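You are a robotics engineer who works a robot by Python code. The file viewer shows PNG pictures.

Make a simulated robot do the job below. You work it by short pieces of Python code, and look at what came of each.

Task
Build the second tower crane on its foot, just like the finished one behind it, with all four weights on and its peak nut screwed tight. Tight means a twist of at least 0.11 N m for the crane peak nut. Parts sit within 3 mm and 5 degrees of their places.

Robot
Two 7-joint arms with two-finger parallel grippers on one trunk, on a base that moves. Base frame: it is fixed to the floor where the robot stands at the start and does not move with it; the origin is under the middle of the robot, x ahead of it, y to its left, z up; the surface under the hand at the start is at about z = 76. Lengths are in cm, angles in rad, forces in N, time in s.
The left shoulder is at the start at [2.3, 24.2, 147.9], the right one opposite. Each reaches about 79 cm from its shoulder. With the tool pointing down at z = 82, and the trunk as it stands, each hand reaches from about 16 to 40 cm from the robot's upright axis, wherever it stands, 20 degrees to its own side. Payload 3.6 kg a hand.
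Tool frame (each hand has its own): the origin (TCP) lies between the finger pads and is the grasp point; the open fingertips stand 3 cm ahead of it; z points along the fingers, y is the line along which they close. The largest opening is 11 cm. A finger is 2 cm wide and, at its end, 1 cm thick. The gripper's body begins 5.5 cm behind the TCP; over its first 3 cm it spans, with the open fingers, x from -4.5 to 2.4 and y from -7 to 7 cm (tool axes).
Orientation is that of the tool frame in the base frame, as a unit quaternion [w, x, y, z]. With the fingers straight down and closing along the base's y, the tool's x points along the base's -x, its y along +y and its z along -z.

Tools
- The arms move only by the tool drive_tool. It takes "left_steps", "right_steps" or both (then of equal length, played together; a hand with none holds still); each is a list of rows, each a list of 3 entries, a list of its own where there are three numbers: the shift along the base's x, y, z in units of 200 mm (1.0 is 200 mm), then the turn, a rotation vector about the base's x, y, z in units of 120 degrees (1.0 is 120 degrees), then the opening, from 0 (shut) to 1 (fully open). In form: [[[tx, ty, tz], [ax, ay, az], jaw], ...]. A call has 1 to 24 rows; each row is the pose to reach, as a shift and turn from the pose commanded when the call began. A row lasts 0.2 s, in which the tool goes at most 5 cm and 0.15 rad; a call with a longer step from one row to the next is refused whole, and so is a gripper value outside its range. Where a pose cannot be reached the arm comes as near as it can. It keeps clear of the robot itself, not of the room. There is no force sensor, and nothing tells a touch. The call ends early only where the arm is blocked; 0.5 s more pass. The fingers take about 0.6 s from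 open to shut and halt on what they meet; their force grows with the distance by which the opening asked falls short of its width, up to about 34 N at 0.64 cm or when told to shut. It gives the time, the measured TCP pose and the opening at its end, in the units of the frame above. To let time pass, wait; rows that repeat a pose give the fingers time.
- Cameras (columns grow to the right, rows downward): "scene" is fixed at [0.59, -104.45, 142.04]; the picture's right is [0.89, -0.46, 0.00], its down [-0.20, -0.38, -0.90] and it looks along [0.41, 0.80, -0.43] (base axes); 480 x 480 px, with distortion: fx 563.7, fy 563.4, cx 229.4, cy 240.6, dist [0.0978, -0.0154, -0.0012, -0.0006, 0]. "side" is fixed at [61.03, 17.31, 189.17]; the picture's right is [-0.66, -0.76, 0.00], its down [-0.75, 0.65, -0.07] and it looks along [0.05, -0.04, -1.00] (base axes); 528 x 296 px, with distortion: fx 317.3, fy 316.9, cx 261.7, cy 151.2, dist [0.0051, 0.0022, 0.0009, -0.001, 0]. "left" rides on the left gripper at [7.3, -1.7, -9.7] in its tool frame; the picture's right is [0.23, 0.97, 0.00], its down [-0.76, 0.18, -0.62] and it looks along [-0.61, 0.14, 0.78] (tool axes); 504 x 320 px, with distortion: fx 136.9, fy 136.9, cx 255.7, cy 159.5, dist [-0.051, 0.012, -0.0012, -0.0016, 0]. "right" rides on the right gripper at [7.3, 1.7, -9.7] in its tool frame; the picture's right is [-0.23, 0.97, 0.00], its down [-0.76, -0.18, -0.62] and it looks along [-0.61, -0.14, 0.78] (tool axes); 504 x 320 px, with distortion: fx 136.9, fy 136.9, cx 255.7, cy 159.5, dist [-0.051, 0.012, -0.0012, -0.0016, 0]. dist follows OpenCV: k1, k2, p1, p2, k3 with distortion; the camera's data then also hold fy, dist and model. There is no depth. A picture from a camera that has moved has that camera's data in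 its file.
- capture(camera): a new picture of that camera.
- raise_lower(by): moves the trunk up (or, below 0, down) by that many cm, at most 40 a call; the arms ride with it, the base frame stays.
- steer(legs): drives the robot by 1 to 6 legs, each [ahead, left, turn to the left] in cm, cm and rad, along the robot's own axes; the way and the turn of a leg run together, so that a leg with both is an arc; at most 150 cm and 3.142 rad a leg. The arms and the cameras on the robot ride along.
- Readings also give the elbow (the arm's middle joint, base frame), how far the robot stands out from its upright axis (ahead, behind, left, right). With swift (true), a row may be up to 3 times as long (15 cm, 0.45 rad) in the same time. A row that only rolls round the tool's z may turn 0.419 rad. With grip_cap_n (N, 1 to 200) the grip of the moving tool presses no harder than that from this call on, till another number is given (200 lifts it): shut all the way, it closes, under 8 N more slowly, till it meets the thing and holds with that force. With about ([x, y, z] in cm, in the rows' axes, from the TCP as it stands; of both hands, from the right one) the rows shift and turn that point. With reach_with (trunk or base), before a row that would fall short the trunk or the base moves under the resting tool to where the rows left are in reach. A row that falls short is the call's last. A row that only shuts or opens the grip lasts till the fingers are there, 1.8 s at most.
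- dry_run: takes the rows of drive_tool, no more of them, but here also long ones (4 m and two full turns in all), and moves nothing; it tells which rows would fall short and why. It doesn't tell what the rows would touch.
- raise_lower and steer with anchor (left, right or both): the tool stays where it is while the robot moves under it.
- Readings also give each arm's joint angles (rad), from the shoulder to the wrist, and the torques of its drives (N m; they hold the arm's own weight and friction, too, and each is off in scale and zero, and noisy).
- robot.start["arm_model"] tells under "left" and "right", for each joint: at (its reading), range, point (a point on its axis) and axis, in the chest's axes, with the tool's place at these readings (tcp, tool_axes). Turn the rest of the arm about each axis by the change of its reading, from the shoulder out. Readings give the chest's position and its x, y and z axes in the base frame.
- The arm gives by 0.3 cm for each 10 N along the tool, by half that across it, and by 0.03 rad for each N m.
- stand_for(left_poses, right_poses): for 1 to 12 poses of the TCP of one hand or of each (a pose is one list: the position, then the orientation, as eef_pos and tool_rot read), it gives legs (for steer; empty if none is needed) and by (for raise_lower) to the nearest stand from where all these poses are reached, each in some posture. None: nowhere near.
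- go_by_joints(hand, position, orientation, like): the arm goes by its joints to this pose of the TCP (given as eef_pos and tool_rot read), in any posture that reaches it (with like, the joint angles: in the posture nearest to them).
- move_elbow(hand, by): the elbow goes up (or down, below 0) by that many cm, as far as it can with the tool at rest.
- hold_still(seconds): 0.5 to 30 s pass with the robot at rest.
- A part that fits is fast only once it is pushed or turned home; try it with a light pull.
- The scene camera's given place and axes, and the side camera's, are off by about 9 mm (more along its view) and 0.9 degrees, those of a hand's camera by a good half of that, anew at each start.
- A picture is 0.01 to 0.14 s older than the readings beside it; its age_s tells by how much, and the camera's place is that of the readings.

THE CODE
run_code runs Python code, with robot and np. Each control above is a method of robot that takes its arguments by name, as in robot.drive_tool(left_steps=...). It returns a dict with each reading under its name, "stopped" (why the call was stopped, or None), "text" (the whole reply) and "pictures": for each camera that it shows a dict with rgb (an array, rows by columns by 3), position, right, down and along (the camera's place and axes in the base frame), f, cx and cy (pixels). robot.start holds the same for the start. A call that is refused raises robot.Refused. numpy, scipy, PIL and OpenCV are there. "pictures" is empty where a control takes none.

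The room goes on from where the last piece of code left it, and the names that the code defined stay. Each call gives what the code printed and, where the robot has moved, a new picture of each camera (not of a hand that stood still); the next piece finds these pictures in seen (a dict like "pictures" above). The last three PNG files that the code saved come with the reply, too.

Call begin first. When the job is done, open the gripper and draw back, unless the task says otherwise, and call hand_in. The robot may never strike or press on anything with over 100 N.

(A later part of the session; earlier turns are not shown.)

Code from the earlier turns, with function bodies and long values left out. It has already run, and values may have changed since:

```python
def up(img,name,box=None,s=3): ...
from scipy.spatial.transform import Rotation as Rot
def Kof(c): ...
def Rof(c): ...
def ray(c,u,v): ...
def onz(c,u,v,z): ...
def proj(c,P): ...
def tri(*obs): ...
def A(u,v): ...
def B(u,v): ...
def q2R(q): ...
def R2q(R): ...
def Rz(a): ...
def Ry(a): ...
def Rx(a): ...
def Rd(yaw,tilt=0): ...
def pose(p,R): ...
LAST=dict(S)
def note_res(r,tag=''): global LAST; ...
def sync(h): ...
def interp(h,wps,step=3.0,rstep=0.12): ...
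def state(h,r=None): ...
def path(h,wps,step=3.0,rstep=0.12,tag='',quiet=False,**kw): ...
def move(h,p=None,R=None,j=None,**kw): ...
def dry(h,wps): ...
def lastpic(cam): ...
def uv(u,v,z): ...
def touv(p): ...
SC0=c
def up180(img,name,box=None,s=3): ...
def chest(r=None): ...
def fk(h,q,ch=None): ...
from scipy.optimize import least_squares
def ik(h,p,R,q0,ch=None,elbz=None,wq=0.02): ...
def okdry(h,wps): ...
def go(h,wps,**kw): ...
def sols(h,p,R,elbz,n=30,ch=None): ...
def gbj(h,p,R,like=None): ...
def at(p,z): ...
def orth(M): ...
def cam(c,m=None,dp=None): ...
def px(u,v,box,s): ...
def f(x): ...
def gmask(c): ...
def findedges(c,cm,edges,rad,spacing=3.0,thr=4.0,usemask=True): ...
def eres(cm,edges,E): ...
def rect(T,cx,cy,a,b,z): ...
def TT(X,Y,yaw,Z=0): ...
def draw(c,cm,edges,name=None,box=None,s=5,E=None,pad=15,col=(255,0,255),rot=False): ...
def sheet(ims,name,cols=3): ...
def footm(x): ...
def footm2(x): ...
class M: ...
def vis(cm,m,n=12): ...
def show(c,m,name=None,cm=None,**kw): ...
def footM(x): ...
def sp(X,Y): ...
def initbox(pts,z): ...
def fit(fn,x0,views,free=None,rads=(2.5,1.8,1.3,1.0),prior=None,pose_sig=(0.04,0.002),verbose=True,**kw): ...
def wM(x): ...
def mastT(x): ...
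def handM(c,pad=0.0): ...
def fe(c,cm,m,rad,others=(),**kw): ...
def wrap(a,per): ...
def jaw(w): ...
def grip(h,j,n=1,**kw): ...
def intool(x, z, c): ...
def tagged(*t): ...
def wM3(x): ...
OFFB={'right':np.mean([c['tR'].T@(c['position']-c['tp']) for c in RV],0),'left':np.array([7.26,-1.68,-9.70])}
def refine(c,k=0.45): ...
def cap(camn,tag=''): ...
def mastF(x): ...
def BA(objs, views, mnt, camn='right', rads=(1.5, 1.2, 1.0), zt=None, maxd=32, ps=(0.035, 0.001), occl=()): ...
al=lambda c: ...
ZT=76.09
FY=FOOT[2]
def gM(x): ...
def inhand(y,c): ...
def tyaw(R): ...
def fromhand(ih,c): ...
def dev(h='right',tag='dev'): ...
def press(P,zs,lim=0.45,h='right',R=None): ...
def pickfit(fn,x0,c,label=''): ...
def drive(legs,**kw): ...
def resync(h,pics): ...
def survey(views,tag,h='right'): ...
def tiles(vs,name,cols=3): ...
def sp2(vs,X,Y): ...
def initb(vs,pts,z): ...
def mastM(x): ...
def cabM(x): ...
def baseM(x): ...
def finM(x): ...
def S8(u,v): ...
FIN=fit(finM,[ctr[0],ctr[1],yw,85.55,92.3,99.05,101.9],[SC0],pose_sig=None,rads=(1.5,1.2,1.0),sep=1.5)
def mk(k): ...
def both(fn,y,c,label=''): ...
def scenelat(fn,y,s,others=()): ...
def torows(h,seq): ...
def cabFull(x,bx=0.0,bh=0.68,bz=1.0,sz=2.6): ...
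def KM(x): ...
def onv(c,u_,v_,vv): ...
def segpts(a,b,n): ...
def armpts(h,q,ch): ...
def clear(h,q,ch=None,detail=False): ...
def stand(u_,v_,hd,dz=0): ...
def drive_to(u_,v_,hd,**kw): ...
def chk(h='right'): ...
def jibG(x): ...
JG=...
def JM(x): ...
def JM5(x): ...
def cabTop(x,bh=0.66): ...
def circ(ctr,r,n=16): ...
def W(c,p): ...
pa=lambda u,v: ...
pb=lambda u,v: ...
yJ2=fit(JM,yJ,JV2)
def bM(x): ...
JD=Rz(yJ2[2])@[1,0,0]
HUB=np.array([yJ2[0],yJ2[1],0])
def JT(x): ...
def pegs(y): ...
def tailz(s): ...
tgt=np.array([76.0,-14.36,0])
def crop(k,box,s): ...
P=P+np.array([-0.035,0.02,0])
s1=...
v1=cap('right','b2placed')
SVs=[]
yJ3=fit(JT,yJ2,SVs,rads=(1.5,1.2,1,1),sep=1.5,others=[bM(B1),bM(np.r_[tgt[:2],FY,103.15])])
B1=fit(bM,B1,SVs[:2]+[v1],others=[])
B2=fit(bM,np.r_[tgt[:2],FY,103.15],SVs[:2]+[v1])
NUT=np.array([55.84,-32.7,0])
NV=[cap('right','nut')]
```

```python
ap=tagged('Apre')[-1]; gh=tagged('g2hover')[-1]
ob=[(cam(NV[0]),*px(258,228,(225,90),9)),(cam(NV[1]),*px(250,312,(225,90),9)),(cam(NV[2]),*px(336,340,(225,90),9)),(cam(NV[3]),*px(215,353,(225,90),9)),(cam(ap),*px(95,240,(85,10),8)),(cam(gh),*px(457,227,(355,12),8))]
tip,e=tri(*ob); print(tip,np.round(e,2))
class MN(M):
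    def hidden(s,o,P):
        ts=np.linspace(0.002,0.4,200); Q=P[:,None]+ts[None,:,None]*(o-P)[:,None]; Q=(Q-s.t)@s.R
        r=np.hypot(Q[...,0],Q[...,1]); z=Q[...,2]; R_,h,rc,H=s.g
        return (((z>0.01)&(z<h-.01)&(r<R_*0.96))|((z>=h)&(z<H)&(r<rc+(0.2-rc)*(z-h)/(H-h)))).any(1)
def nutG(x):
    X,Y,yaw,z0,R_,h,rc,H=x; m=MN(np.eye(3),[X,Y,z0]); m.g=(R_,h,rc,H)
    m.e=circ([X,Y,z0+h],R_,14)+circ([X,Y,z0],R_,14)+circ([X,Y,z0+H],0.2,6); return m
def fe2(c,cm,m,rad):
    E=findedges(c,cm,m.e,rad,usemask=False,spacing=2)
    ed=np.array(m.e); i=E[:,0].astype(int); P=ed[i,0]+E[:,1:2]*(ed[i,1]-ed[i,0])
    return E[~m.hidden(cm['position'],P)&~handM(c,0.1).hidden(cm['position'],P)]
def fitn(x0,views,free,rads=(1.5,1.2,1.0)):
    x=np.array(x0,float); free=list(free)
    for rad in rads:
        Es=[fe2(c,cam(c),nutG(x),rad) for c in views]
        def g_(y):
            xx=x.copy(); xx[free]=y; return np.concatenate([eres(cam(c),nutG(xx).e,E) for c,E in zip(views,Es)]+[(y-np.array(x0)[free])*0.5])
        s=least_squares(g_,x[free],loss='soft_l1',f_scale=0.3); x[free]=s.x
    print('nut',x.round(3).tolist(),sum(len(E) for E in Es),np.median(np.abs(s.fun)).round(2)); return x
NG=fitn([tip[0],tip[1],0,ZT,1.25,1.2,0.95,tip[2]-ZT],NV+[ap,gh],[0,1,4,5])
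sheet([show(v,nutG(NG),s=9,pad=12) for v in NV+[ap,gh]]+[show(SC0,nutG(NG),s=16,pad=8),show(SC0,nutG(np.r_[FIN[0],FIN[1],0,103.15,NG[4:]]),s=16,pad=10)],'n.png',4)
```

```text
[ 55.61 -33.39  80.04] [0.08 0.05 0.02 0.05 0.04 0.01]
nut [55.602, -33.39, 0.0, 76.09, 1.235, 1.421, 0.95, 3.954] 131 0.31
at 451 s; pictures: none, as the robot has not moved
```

View /workdir/runs/start0/n.png

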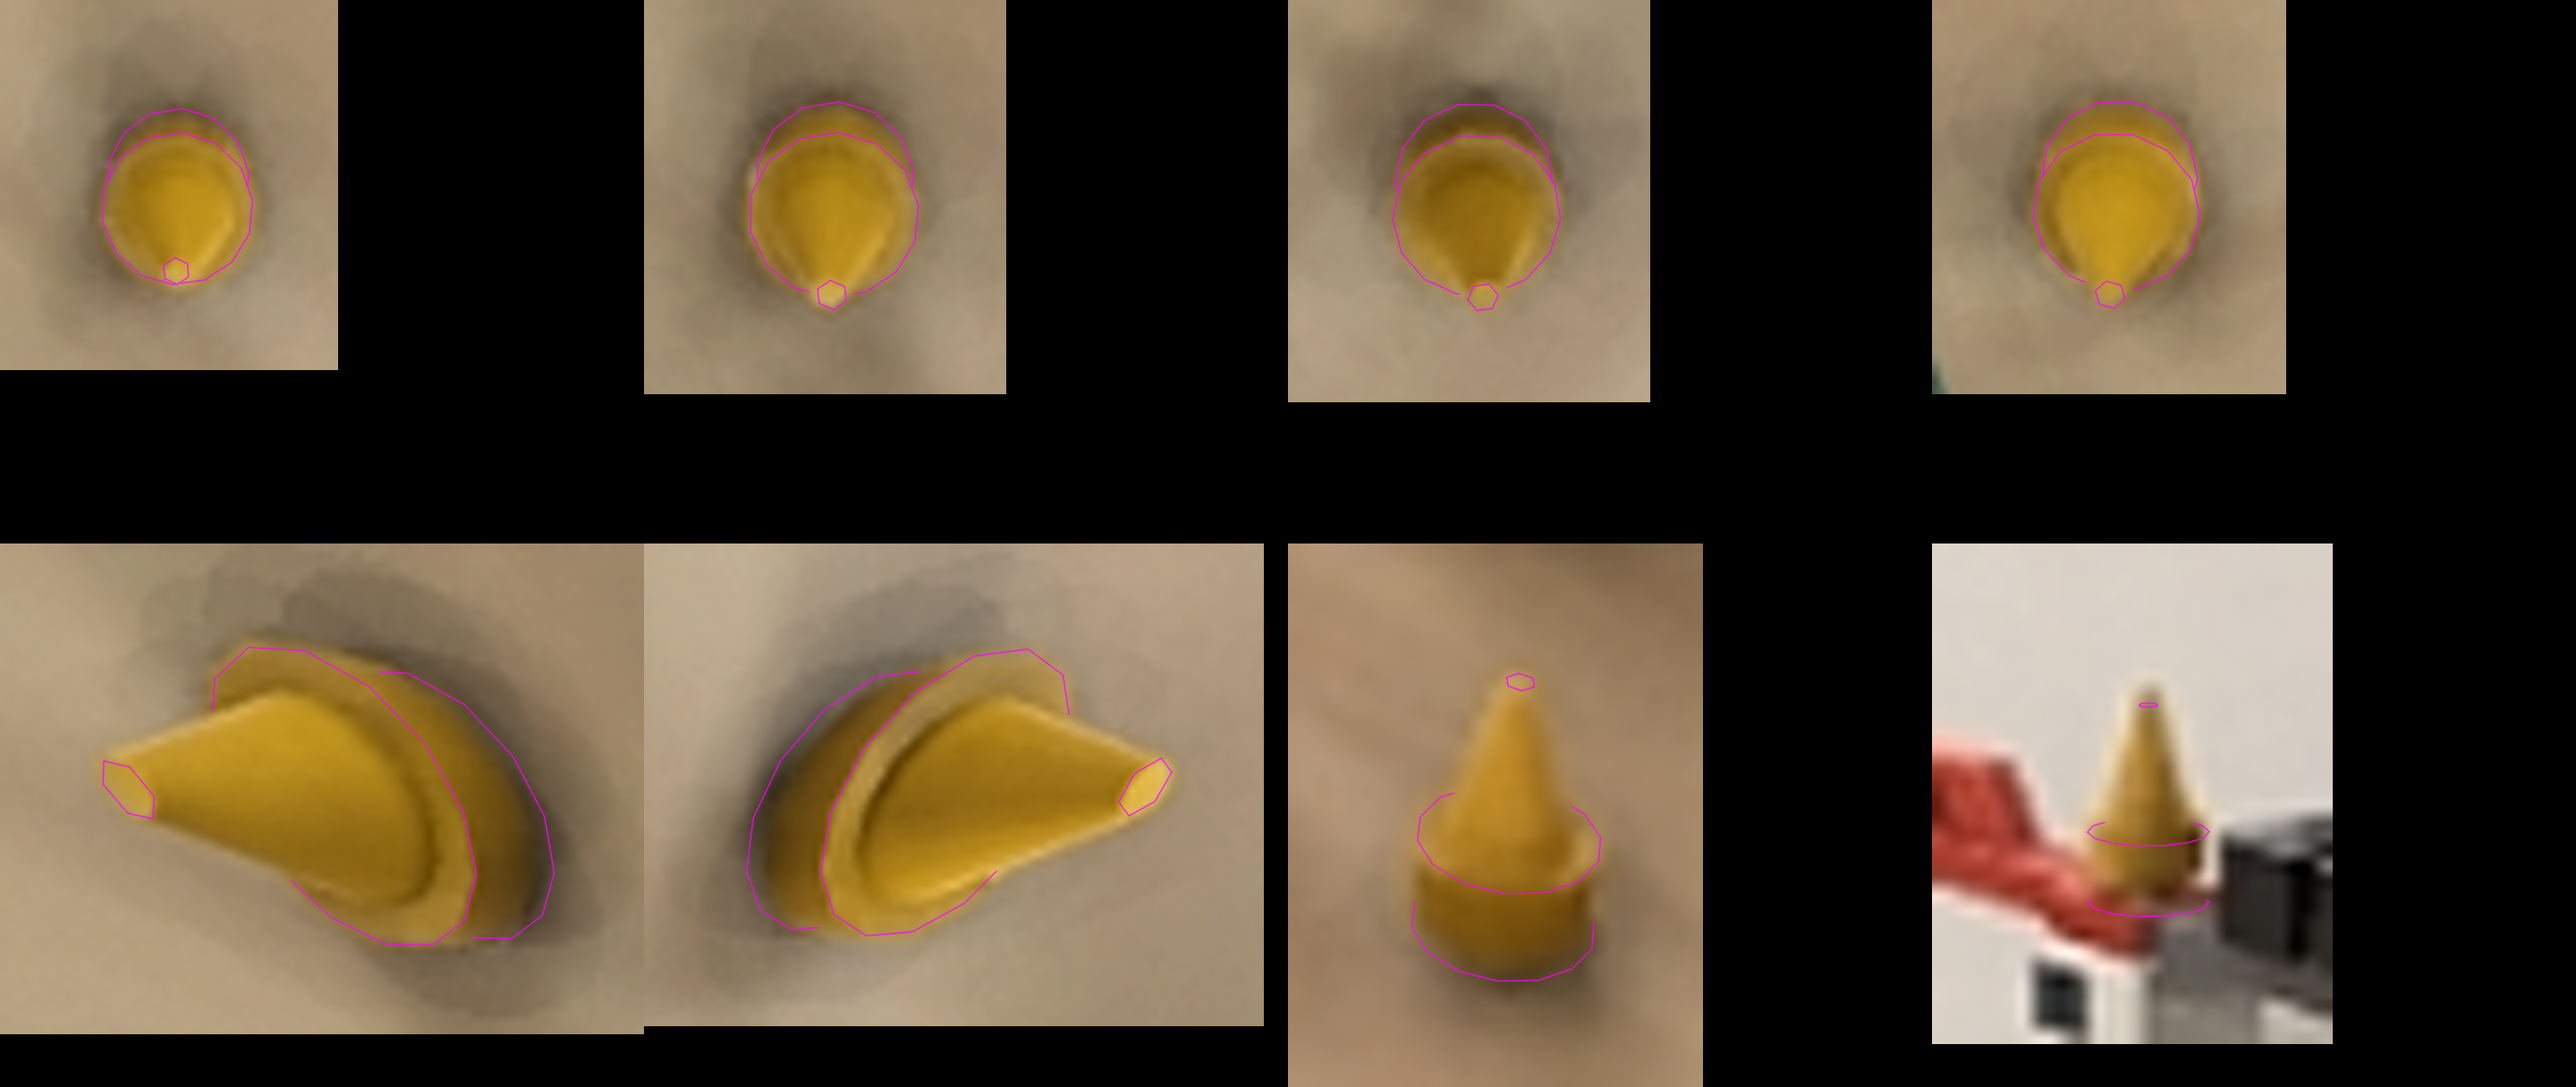

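```python
NUT=np.array([NG[0],NG[1],0])
go('right',[(at(NUT,83.5),Rd(1.2),jaw(4.2))],rstep=0.14,quiet=True)
go('right',[(at(NUT,79.4),None)],step=1.0); chk(); c=cap('right','nutpre')
y=fitn(NG,[c],[0,1]); print(inhand(y,c)[0]); im1=show(c,nutG(y),s=10,pad=15)
grip('right',0,grip_cap_n=12)
c=cap('right','nutheld'); y=fitn(y,[c],[0,1]); print(inhand(y,c)[0])
sheet([im1,show(c,nutG(y),s=10,pad=15)],'a.png',2)
```

```text
right p [ 55.52 -33.26  79.46] err [-0.08  0.13  0.06] rot err(deg) [0.09 0.06 0.06] gap 4.18 
   q [0.457, 1.227, -1.384, 2.059, 1.005, -1.157, 0.489] elb [49.43, -55.57, 116.34] tq [3.21, 8.76, 4.13, 5.06, -0.19, 0.02, 0.13]
   clear {} elbow [ 31.   -67.6  116.34] q [0.457, 1.227, -1.384, 2.059, 1.005, -1.157, 0.489]
nut [55.575, -33.388, 0.0, 76.09, 1.235, 1.421, 0.95, 3.954] 16 0.19
[ 0.03 -0.    3.34]
right p [ 55.53 -33.29  79.46] err [-0.07  0.1   0.06] rot err(deg) [0.   0.   0.06] gap 2.3 
   q [0.457, 1.227, -1.384, 2.061, 0.998, -1.161, 0.494] elb [49.43, -55.57, 116.34] tq [3.18, 9.16, 4.11, 4.61, -0.18, 0.06, 0.09]
nut [55.651, -33.33, 0.0, 76.09, 1.235, 1.421, 0.95, 3.954] 12 0.35
[-0.08 -0.04  3.34]
at 457 s; pictures: scene, right, side, a.png
```

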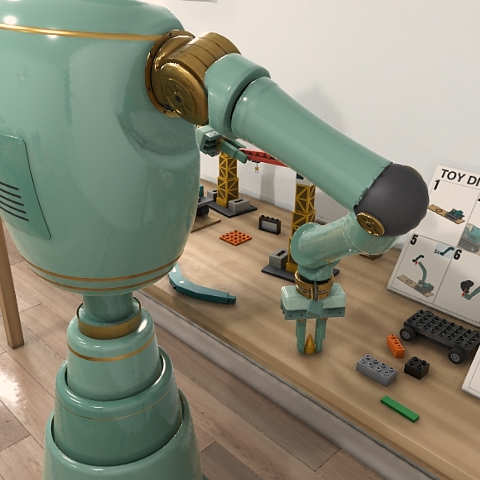

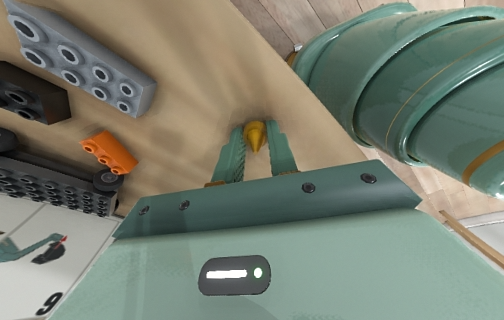

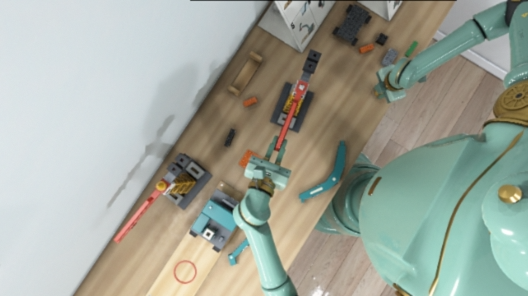

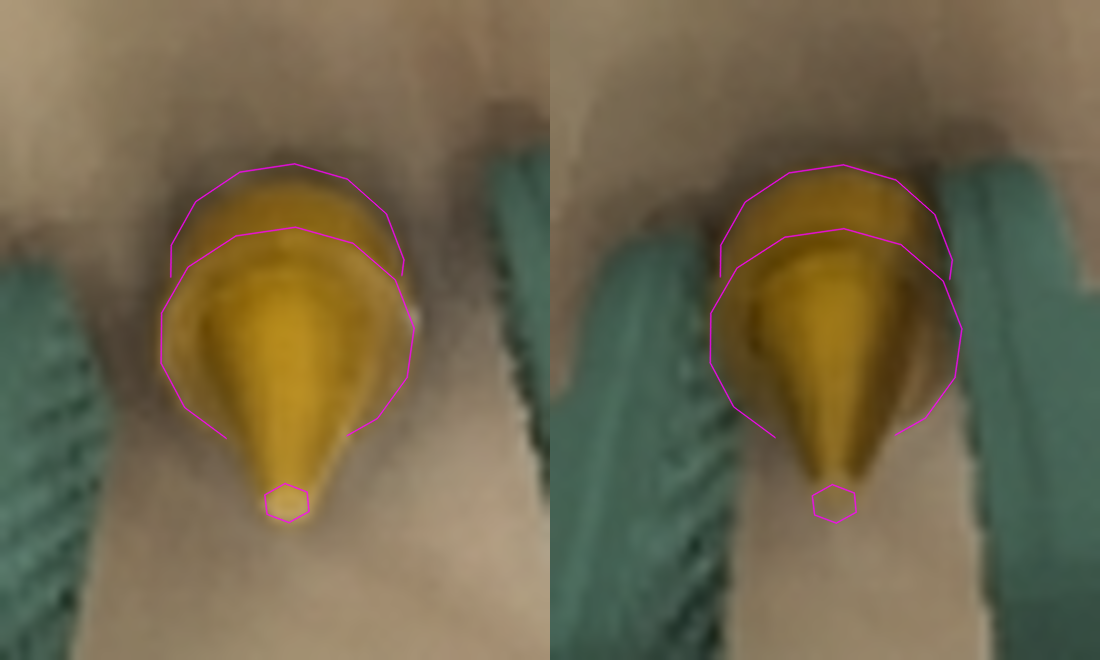

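```python
IHn=(np.array([0.02,0.0,3.34]),0)
def nutat(c,ih=None):
    p=c['cp']+c['cR']@(IHn[0] if ih is None else ih); return np.r_[p[0],p[1],0,p[2],NG[4:]]
grip('right',0,grip_cap_n=20)
go('right',[(at(NUT,82),None)],step=0.8,quiet=True)
go('right',[(at(NUT,86),None),([64.0,-25,92],Rd(1.5)),([64.4,-24.2,112.5],None)],step=2.5,quiet=True); chk()
c1=cap('right','nutup'); y=fitn(nutat(c1),[c1],[0,1]); print(inhand(y,c1)[0])
STUD=np.array([72.06,-6.53,0])
go('right',[(at(STUD,112.5),Rd(2.6))],step=2,rstep=0.14,quiet=True); chk()
go('right',[(at(STUD,109.5),None)],step=1,quiet=True)
c,d=dev(); y=fitn(nutat(c),[c],[0,1]); print(inhand(y,c)[0])
b=(232,105,282,165)
sheet([show(k,nutG(nutat(k)),s=9,box=b) for k in(tagged('nutpre')[-1],tagged('nutheld')[-1],c1,c)],'a.png',4)
cl=cap('left','obs'); s1=cap('scene')
sheet([show(cl,[nutG(nutat(c)),JT(yJ3)],s=12,box=(240,35,295,90)),show(s1,[nutG(nutat(c)),JT(yJ3)],s=12,box=(280,130,340,185))],'b.png',2)
```

```text
right p [ 55.5  -33.29  79.46] err [-0.1   0.1   0.06] rot err(deg) [-0.06  0.09  0.06] gap 2.25 
   q [0.456, 1.227, -1.384, 2.061, 1.0, -1.162, 0.494] elb [49.43, -55.57, 116.34] tq [3.79, 8.45, 4.25, 4.99, -0.09, -0.04, 0.09]
   clear {} elbow [ 39.92 -66.69 126.26] q [1.452, 1.168, -1.22, 2.321, 2.389, -2.173, 0.707]
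nut [64.487, -24.169, 0.0, 109.192, 1.235, 1.421, 0.95, 3.954] 12 0.48
[-0.02 -0.04  3.34]
   clear {} elbow [ 53.52 -51.51 122.93] q [1.419, 0.499, -1.161, 1.735, 2.342, -2.419, -0.206]
  cmd [ 72.06  -6.53 109.5 ] dev [-0.05 -0.1  -0.04] tilt [ 0.38  0.23 -0.04] gap 2.25 tq [10.4, 0.39, 8.56, 2.73, -0.15, 0.07, 0.06]
nut [72.045, -6.569, 0.0, 106.143, 1.235, 1.421, 0.95, 3.954] 14 0.18
[0.02 0.   3.34]
at 466 s; pictures: scene, right, side, a.png, b.png
```

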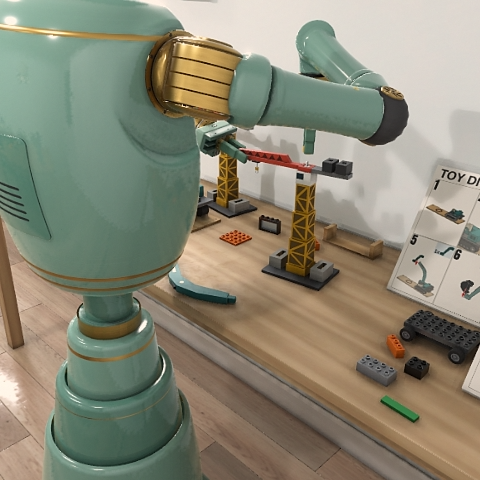

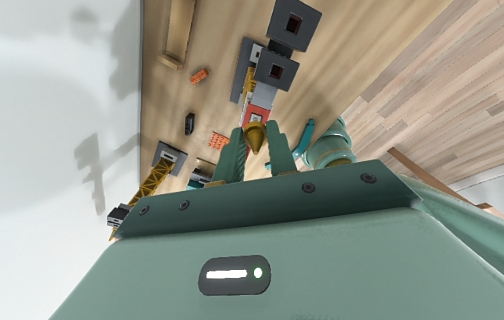

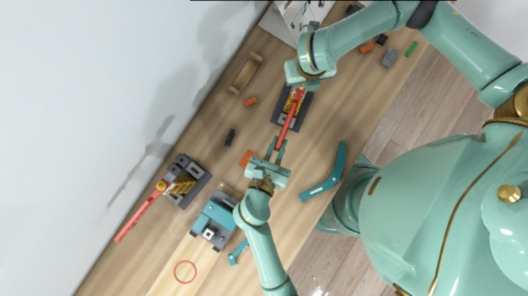

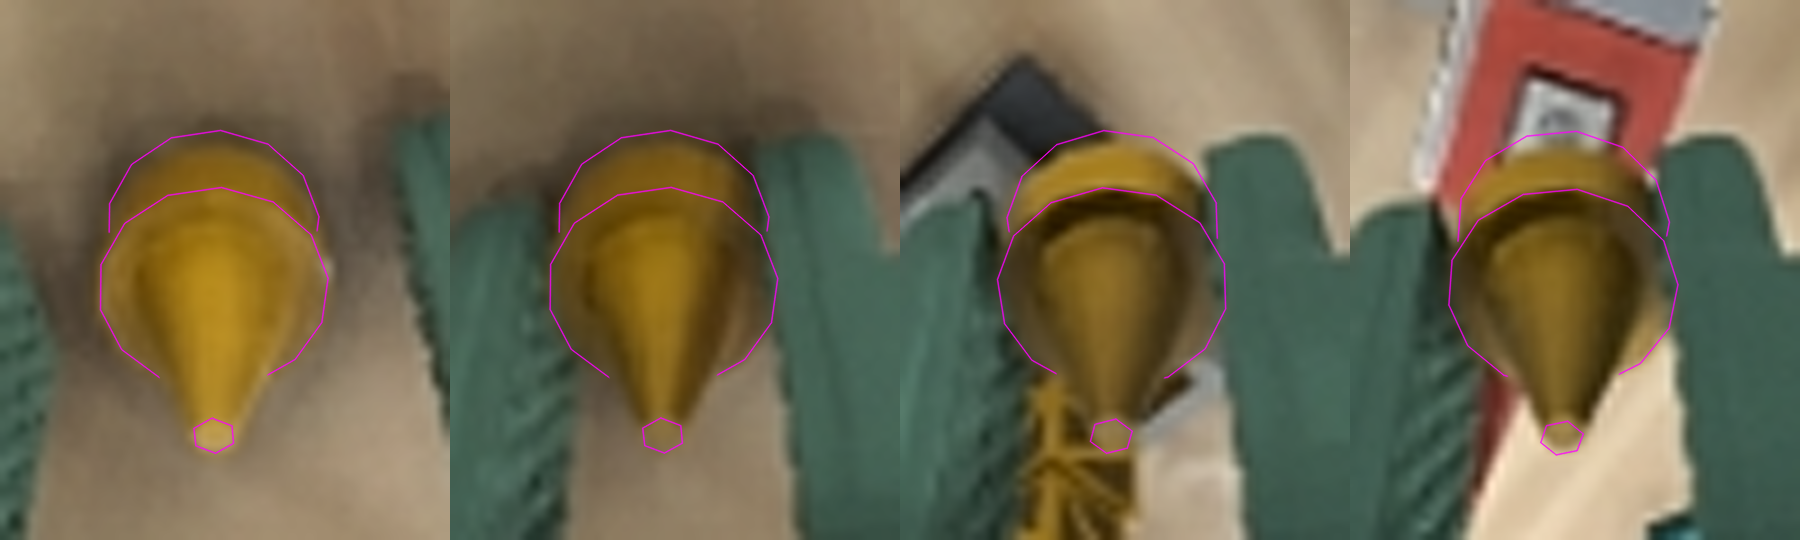

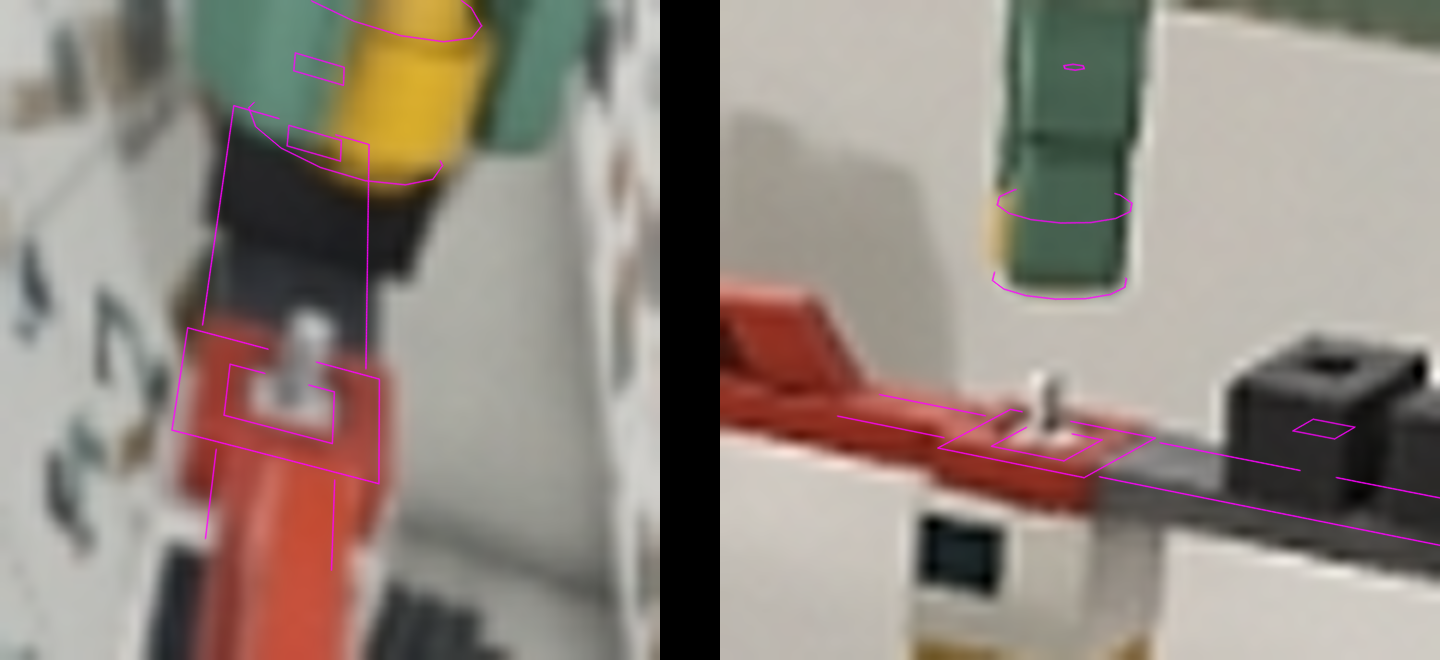

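```python
def hubM(x):
    m=M(Rz(x[2]),[x[0],x[1],x[3]]); m.rect(0,0,JG[4],JG[5],0).rect(0,0,JG[6],JG[6],0).solid(0,0,.3,.3,0,1.2)
    for s_ in(1,-1): m.e.append((m.T([-4,s_*1.21,0]),m.T([-1.7,s_*1.21,0]))); m.e.append((m.T([1.7,s_*.8,0]),m.T([4,s_*.8,0])))
    return m
def nutOcc(c):
    p=nutat(c); return M(np.eye(3),[p[0],p[1],p[3]]).solid(0,0,1.3,1.3,0.1,1.45).solid(0,0,.7,.7,1.4,4)
HV=[c]
go('right',[(at(STUD,110.5),None)],step=1,quiet=True)
for a in(2.6,3.5,4.4,5.1):
    go('right',[(at(STUD,110.5),Rd(a))],rstep=0.2 if False else 0.14,quiet=True); chk(); HV.append(cap('right','hub'))
for v in HV:
    y=fit(hubM,np.r_[STUD[:2],2.04,103.08],[v],free=[0,1,2],pose_sig=None,others=[nutOcc(v),bM(B1)],rads=(1.5,1.2,1),sep=1.5); print('    hub - nut',y[:2]-nutat(v)[:2])
y=fit(hubM,np.r_[STUD[:2],2.04,103.08],HV[1:]+SVs[1:],others=[bM(B1),nutOcc(HV[1])],rads=(1.5,1.2,1,1),sep=1.5)
sheet([show(v,hubM(y),s=9,box=(228,88,284,140)) for v in HV],'a.png',3)
```

```text
clear {('wrist', 'tower'): np.float64(10.8), ('wrist', 'jib'): np.float64(10.0)} elbow [ 53.06 -51.83 121.32] q [1.363, 0.503, -1.154, 1.742, 2.274, -2.393, -0.236]
   clear {('wrist', 'tower'): np.float64(10.8), ('wrist', 'jib'): np.float64(10.1)} elbow [ 53.24 -51.22 120.75] q [1.337, 0.483, -1.117, 1.733, 2.295, -2.463, -1.091]
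   clear {('wrist', 'tower'): np.float64(10.8), ('wrist', 'jib'): np.float64(10.1)} elbow [ 53.09 -51.22 120.68] q [1.346, 0.487, -1.131, 1.737, 2.292, -2.449, -2.002]
   clear {('wrist', 'tower'): np.float64(10.8), ('wrist', 'jib'): np.float64(10.1)} elbow [ 53.37 -50.63 119.94] q [1.29, 0.461, -1.056, 1.737, 2.325, -2.562, -2.625]
fit [72.026, -6.554, 2.044, 103.08] n 30 med px 0.28
    hub - nut [-0.02  0.01]
fit [72.044, -6.552, 2.036, 103.08] n 32 med px 0.28
    hub - nut [-0.   -0.04]
fit [72.134, -6.512, 1.985, 103.08] n 27 med px 0.39
    hub - nut [0.02 0.01]
fit [72.151, -6.48, 2.039, 103.08] n 30 med px 0.20
    hub - nut [0.09 0.08]
fit [71.952, -6.51, 2.032, 103.08] n 26 med px 0.22
    hub - nut [-0.07 -0.05]
fit [72.02, -6.539, 2.041, 103.009] n 199 med px 0.25
at 472 s; pictures: scene, right, side, a.png
```

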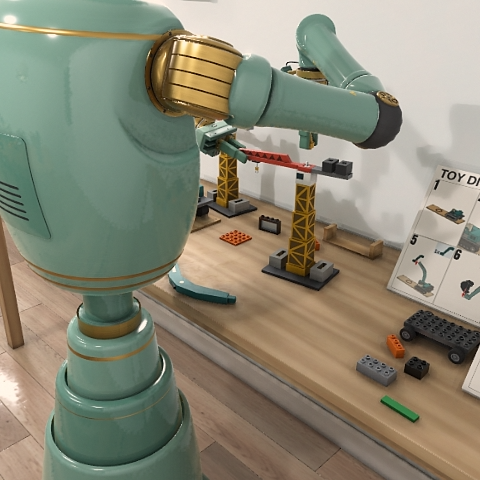

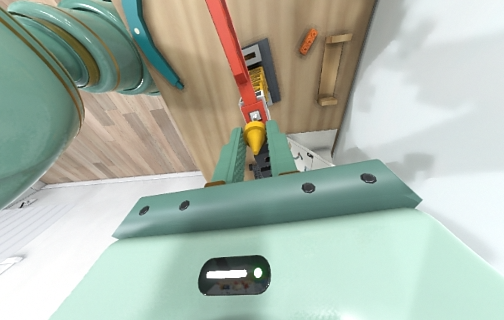

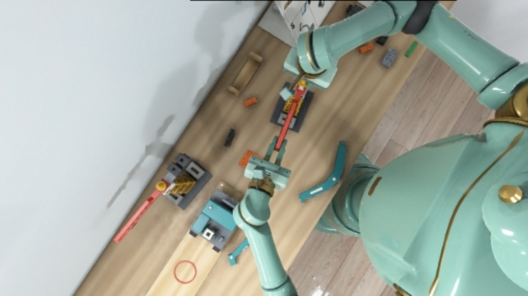

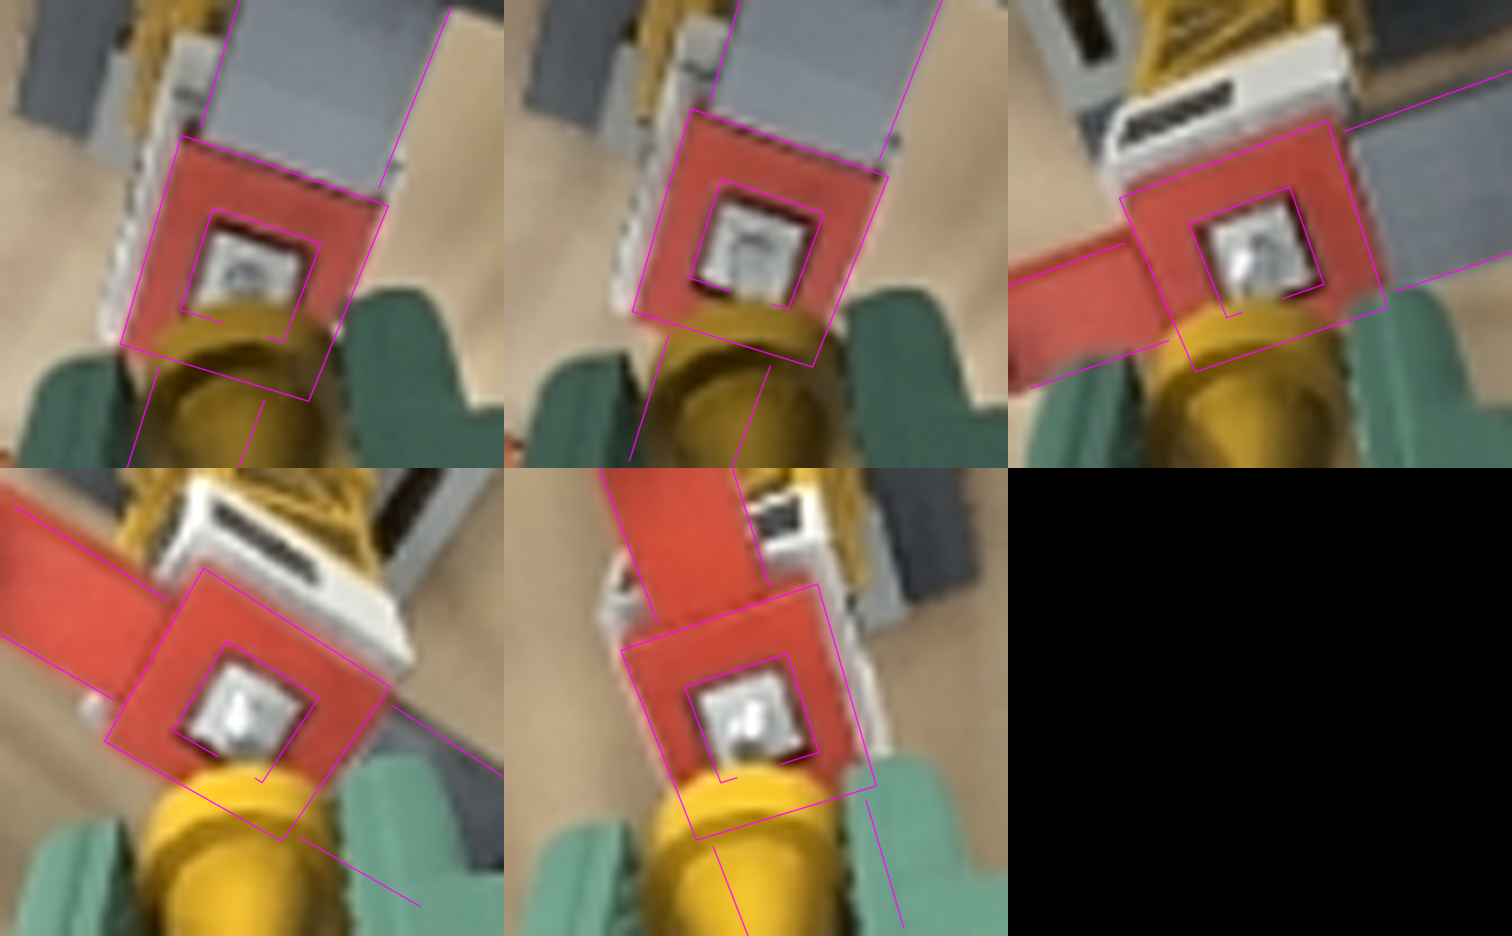

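```python
STUD=np.array([72.05,-6.53,0]); P=STUD.copy()
path('right',[(at(P,108.2),None)],step=0.5,quiet=True); dev()
c,d=press(P,[107.8,107.6,107.4,107.2,107.0,106.8],lim=0.2)
cl=cap('left','obs'); s1=cap('scene')
sheet([crop(cl,(240,35,295,90),12),crop(s1,(280,135,340,190),12)],'b.png',2)
```

```text
cmd [ 72.05  -6.53 108.2 ] dev [-0.05  0.03  0.03] tilt [-0.22  0.08 -0.18] gap 2.25 tq [10.81, 0.12, 7.93, 3.4, -0.14, 0.04, 0.1]
  cmd [ 72.05  -6.53 107.8 ] dev [ 0.12  0.   -0.04] tilt [-0.2  -0.01 -0.12] gap 2.25 tq [10.36, -0.54, 7.98, 3.36, -0.16, 0.04, 0.07]
  cmd [ 72.05  -6.53 107.6 ] dev [0.02 0.03 0.01] tilt [-0.23  0.08 -0.17] gap 2.25 tq [10.27, -0.51, 8.13, 3.19, -0.2, 0.04, 0.08]
  cmd [ 72.05  -6.53 107.4 ] dev [0.04 0.04 0.04] tilt [-0.21  0.09 -0.12] gap 2.25 tq [10.3, -0.7, 8.18, 3.33, -0.21, 0.06, 0.09]
  cmd [ 72.05  -6.53 107.2 ] dev [-0.04  0.03 -0.03] tilt [-0.17  0.08 -0.11] gap 2.25 tq [10.29, 0.43, 7.81, 3.62, -0.2, 0.06, 0.12]
  cmd [ 72.05  -6.53 107.  ] dev [0.04 0.09 0.12] tilt [-0.23  0.01 -0.19] gap 2.25 tq [10.52, -0.48, 8.05, 3.5, -0.2, 0.02, 0.09]
  cmd [ 72.05  -6.53 106.8 ] dev [0.02 0.06 0.22] tilt [-0.12  0.01 -0.13] gap 2.25 tq [10.62, 0.37, 7.02, 3.0, -0.1, 0.02, 0.13]
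held up
at 477 s; pictures: scene, right, side, b.png
```

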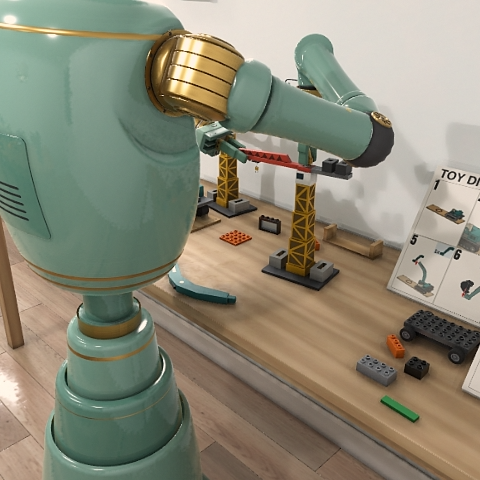

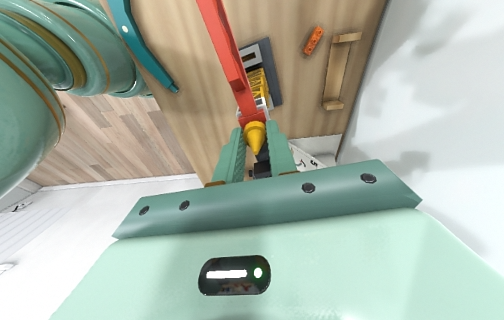

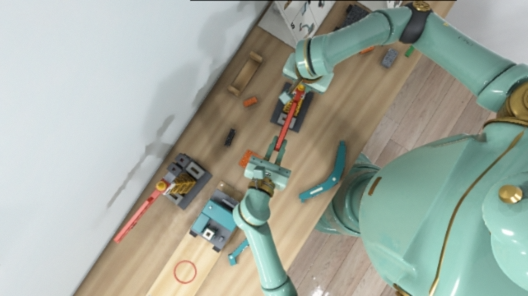

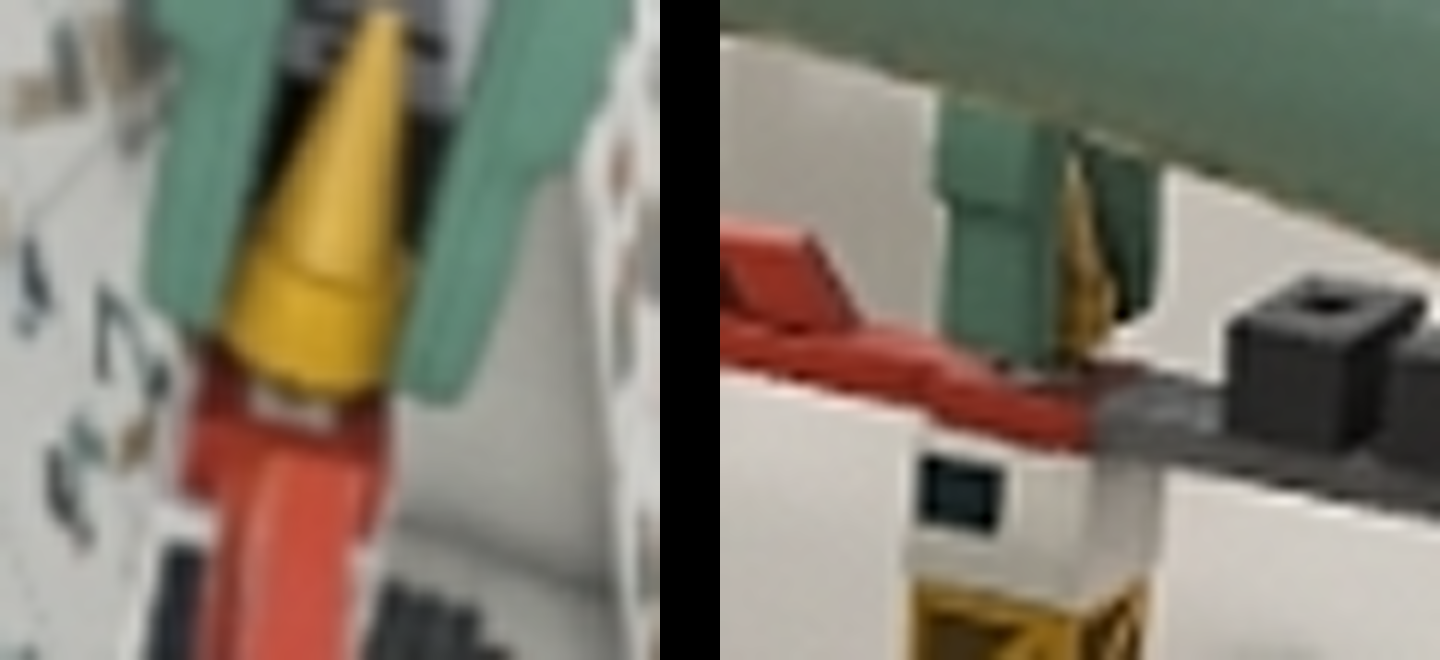

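```python
grip('right',0,grip_cap_n=12)
YAW=5.1; ZC=106.8; TURN=0.0; LOG=[]
def turn(da,dz=0,rstep=0.15,tag='screw'):
    global YAW,ZC,TURN
    YAW-=da; ZC+=dz; TURN+=da
    path('right',[(at(P,ZC),Rd(YAW))],rstep=rstep,quiet=True)
    c=cap('right',tag); d=((c['tp']-c['cp0'])+(c['position']-c['cR']@OFFB['right']-c['cp0']))/2
    tl=Rot.from_matrix(c['cR']@c['cR0'].T).as_rotvec()*57.3; tq=LAST['right_joint torques']
    LOG.append((TURN,ZC+d[2],tq[6])); print('turn %.2f yaw %.2f zc %.2f z %.2f'%(TURN,YAW,ZC,ZC+d[2]),'dxy',d[:2].round(2),'tilt',tl.round(2),'gap',c['gap'],'q7',LAST['right_joint angles'][6],'tq',tq)
    return c,d
SS=[cap('scene')]; SL=[cap('left','obs')]
for i in range(5):
    c,d=turn(0.6,dz=0 if i==0 else float(np.clip(d[2]-0.17,-0.06,0.0)))
    if abs(LAST['right_joint torques'][6]-0.09)>0.15: break
SS.append(cap('scene')); SL.append(cap('left','obs'))
sheet([crop(k,(240,35,295,90),10) for k in SL]+[crop(k,(280,135,340,190),10) for k in SS],'b.png',2)
```

```text
right p [ 72.07  -6.54 107.03] err [ 0.02 -0.01  0.23] rot err(deg) [-0.03  0.16 -0.19] gap 2.28 
   q [1.171, 0.445, -1.012, 1.735, 2.196, -2.545, -2.686] elb [64.47, -32.62, 116.44] tq [9.63, -0.24, 6.66, 2.88, -0.19, 0.0, 0.1]
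turn 0.60 yaw 4.50 zc 106.80 z 107.02 dxy [0.05 0.01] tilt [-0.02  0.13  0.08] gap 2.28 q7 -2.18 tq [10.35, -0.27, 7.34, 2.05, -0.22, 0.06, 0.12]
turn 1.20 yaw 3.90 zc 106.80 z 106.97 dxy [ 0.01 -0.01] tilt [-0.07  0.19 -0.01] gap 2.28 q7 -1.641 tq [10.53, 0.5, 7.77, 2.45, -0.22, -0.01, 0.14]
turn 1.80 yaw 3.30 zc 106.80 z 106.94 dxy [ 0.03 -0.03] tilt [ 0.03  0.21 -0.26] gap 2.28 q7 -1.1 tq [10.68, 0.31, 8.16, 0.89, -0.31, 0.01, 0.09]
turn 2.40 yaw 2.70 zc 106.77 z 106.89 dxy [0.05 0.04] tilt [-0.07  0.23 -0.01] gap 2.28 q7 -0.543 tq [10.66, 0.13, 8.34, 1.13, -0.39, 0.01, 0.12]
turn 3.00 yaw 2.10 zc 106.72 z 106.87 dxy [0.07 0.01] tilt [ 0.09  0.15 -0.17] gap 2.28 q7 0.01 tq [10.55, -0.32, 8.42, 0.07, -0.29, 0.04, 0.09]
at 484 s; pictures: scene, right, side, b.png
```

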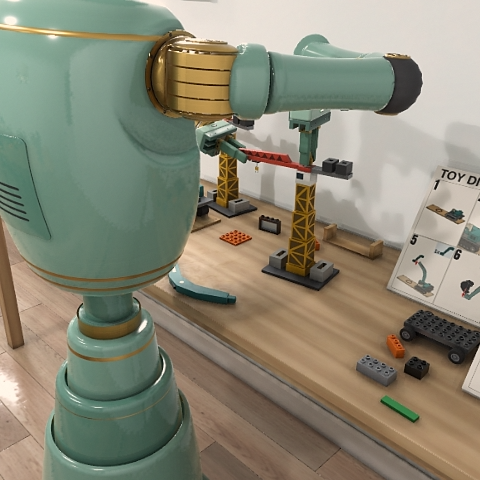

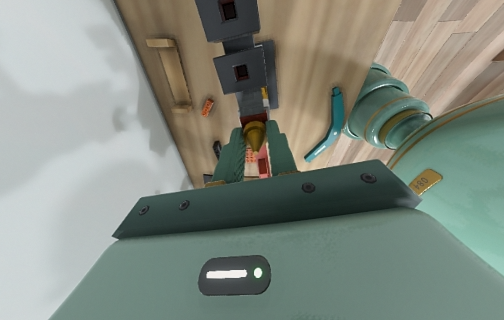

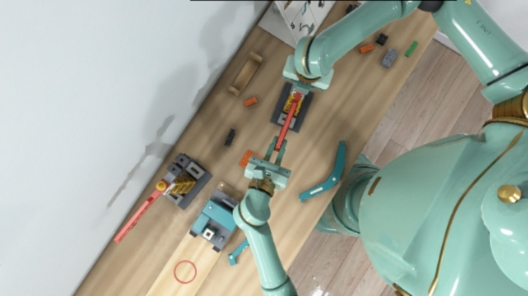

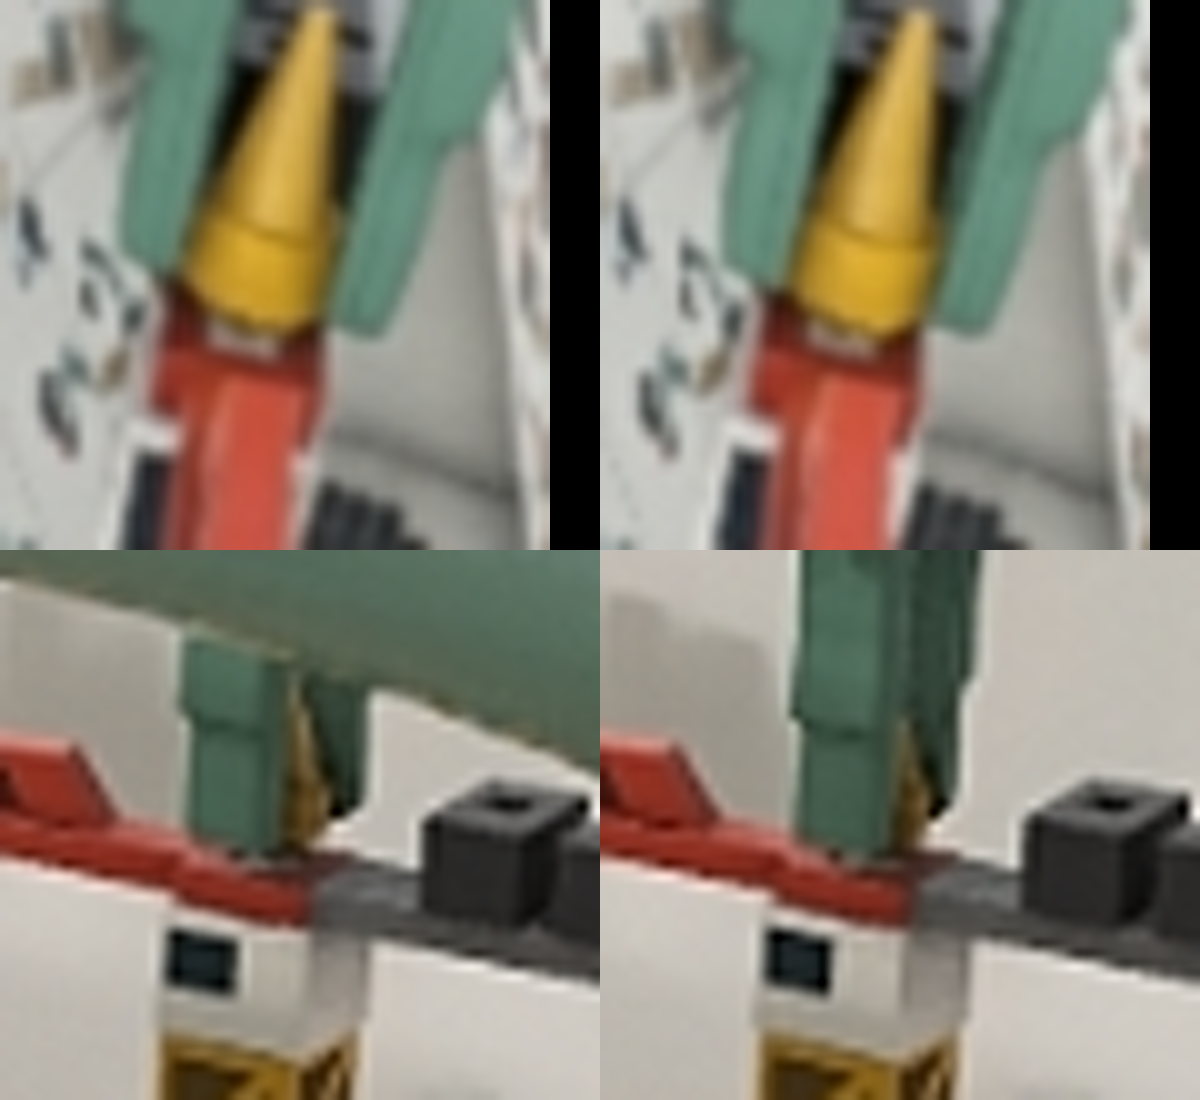

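```python
for i in range(4):
    c,d=turn(0.6,dz=float(np.clip(d[2]-0.17-0.015,-0.05,0.0)))
    if abs(LAST['right_joint torques'][6]-0.09)>0.1: break
SS.append(cap('scene')); SL.append(cap('left','obs'))
sheet([crop(k,(240,35,295,90),10) for k in SL]+[crop(k,(280,135,340,190),10) for k in SS],'b.png',3)
```

```text
turn 3.60 yaw 1.50 zc 106.68 z 106.84 dxy [0.   0.01] tilt [0.22 0.1  0.03] gap 2.28 q7 0.56 tq [9.45, -0.42, 7.35, -0.42, -0.29, -0.13, 0.07]
turn 4.20 yaw 0.90 zc 106.66 z 106.81 dxy [ 0.03 -0.02] tilt [ 0.06  0.02 -0.11] gap 2.28 q7 1.133 tq [9.86, 0.33, 7.47, -0.09, -0.35, -0.04, 0.12]
turn 4.80 yaw 0.30 zc 106.62 z 106.82 dxy [ 0.09 -0.01] tilt [ 0.08  0.14 -0.05] gap 2.28 q7 1.682 tq [10.25, -0.54, 7.13, -1.18, -0.3, 0.01, 0.12]
turn 5.40 yaw -0.30 zc 106.62 z 106.80 dxy [ 0.02 -0.  ] tilt [ 0.14 -0.03  0.12] gap 2.28 q7 2.234 tq [9.8, 0.33, 6.74, -0.98, -0.37, 0.0, 0.14]
at 488 s; pictures: scene, right, side, b.png
```

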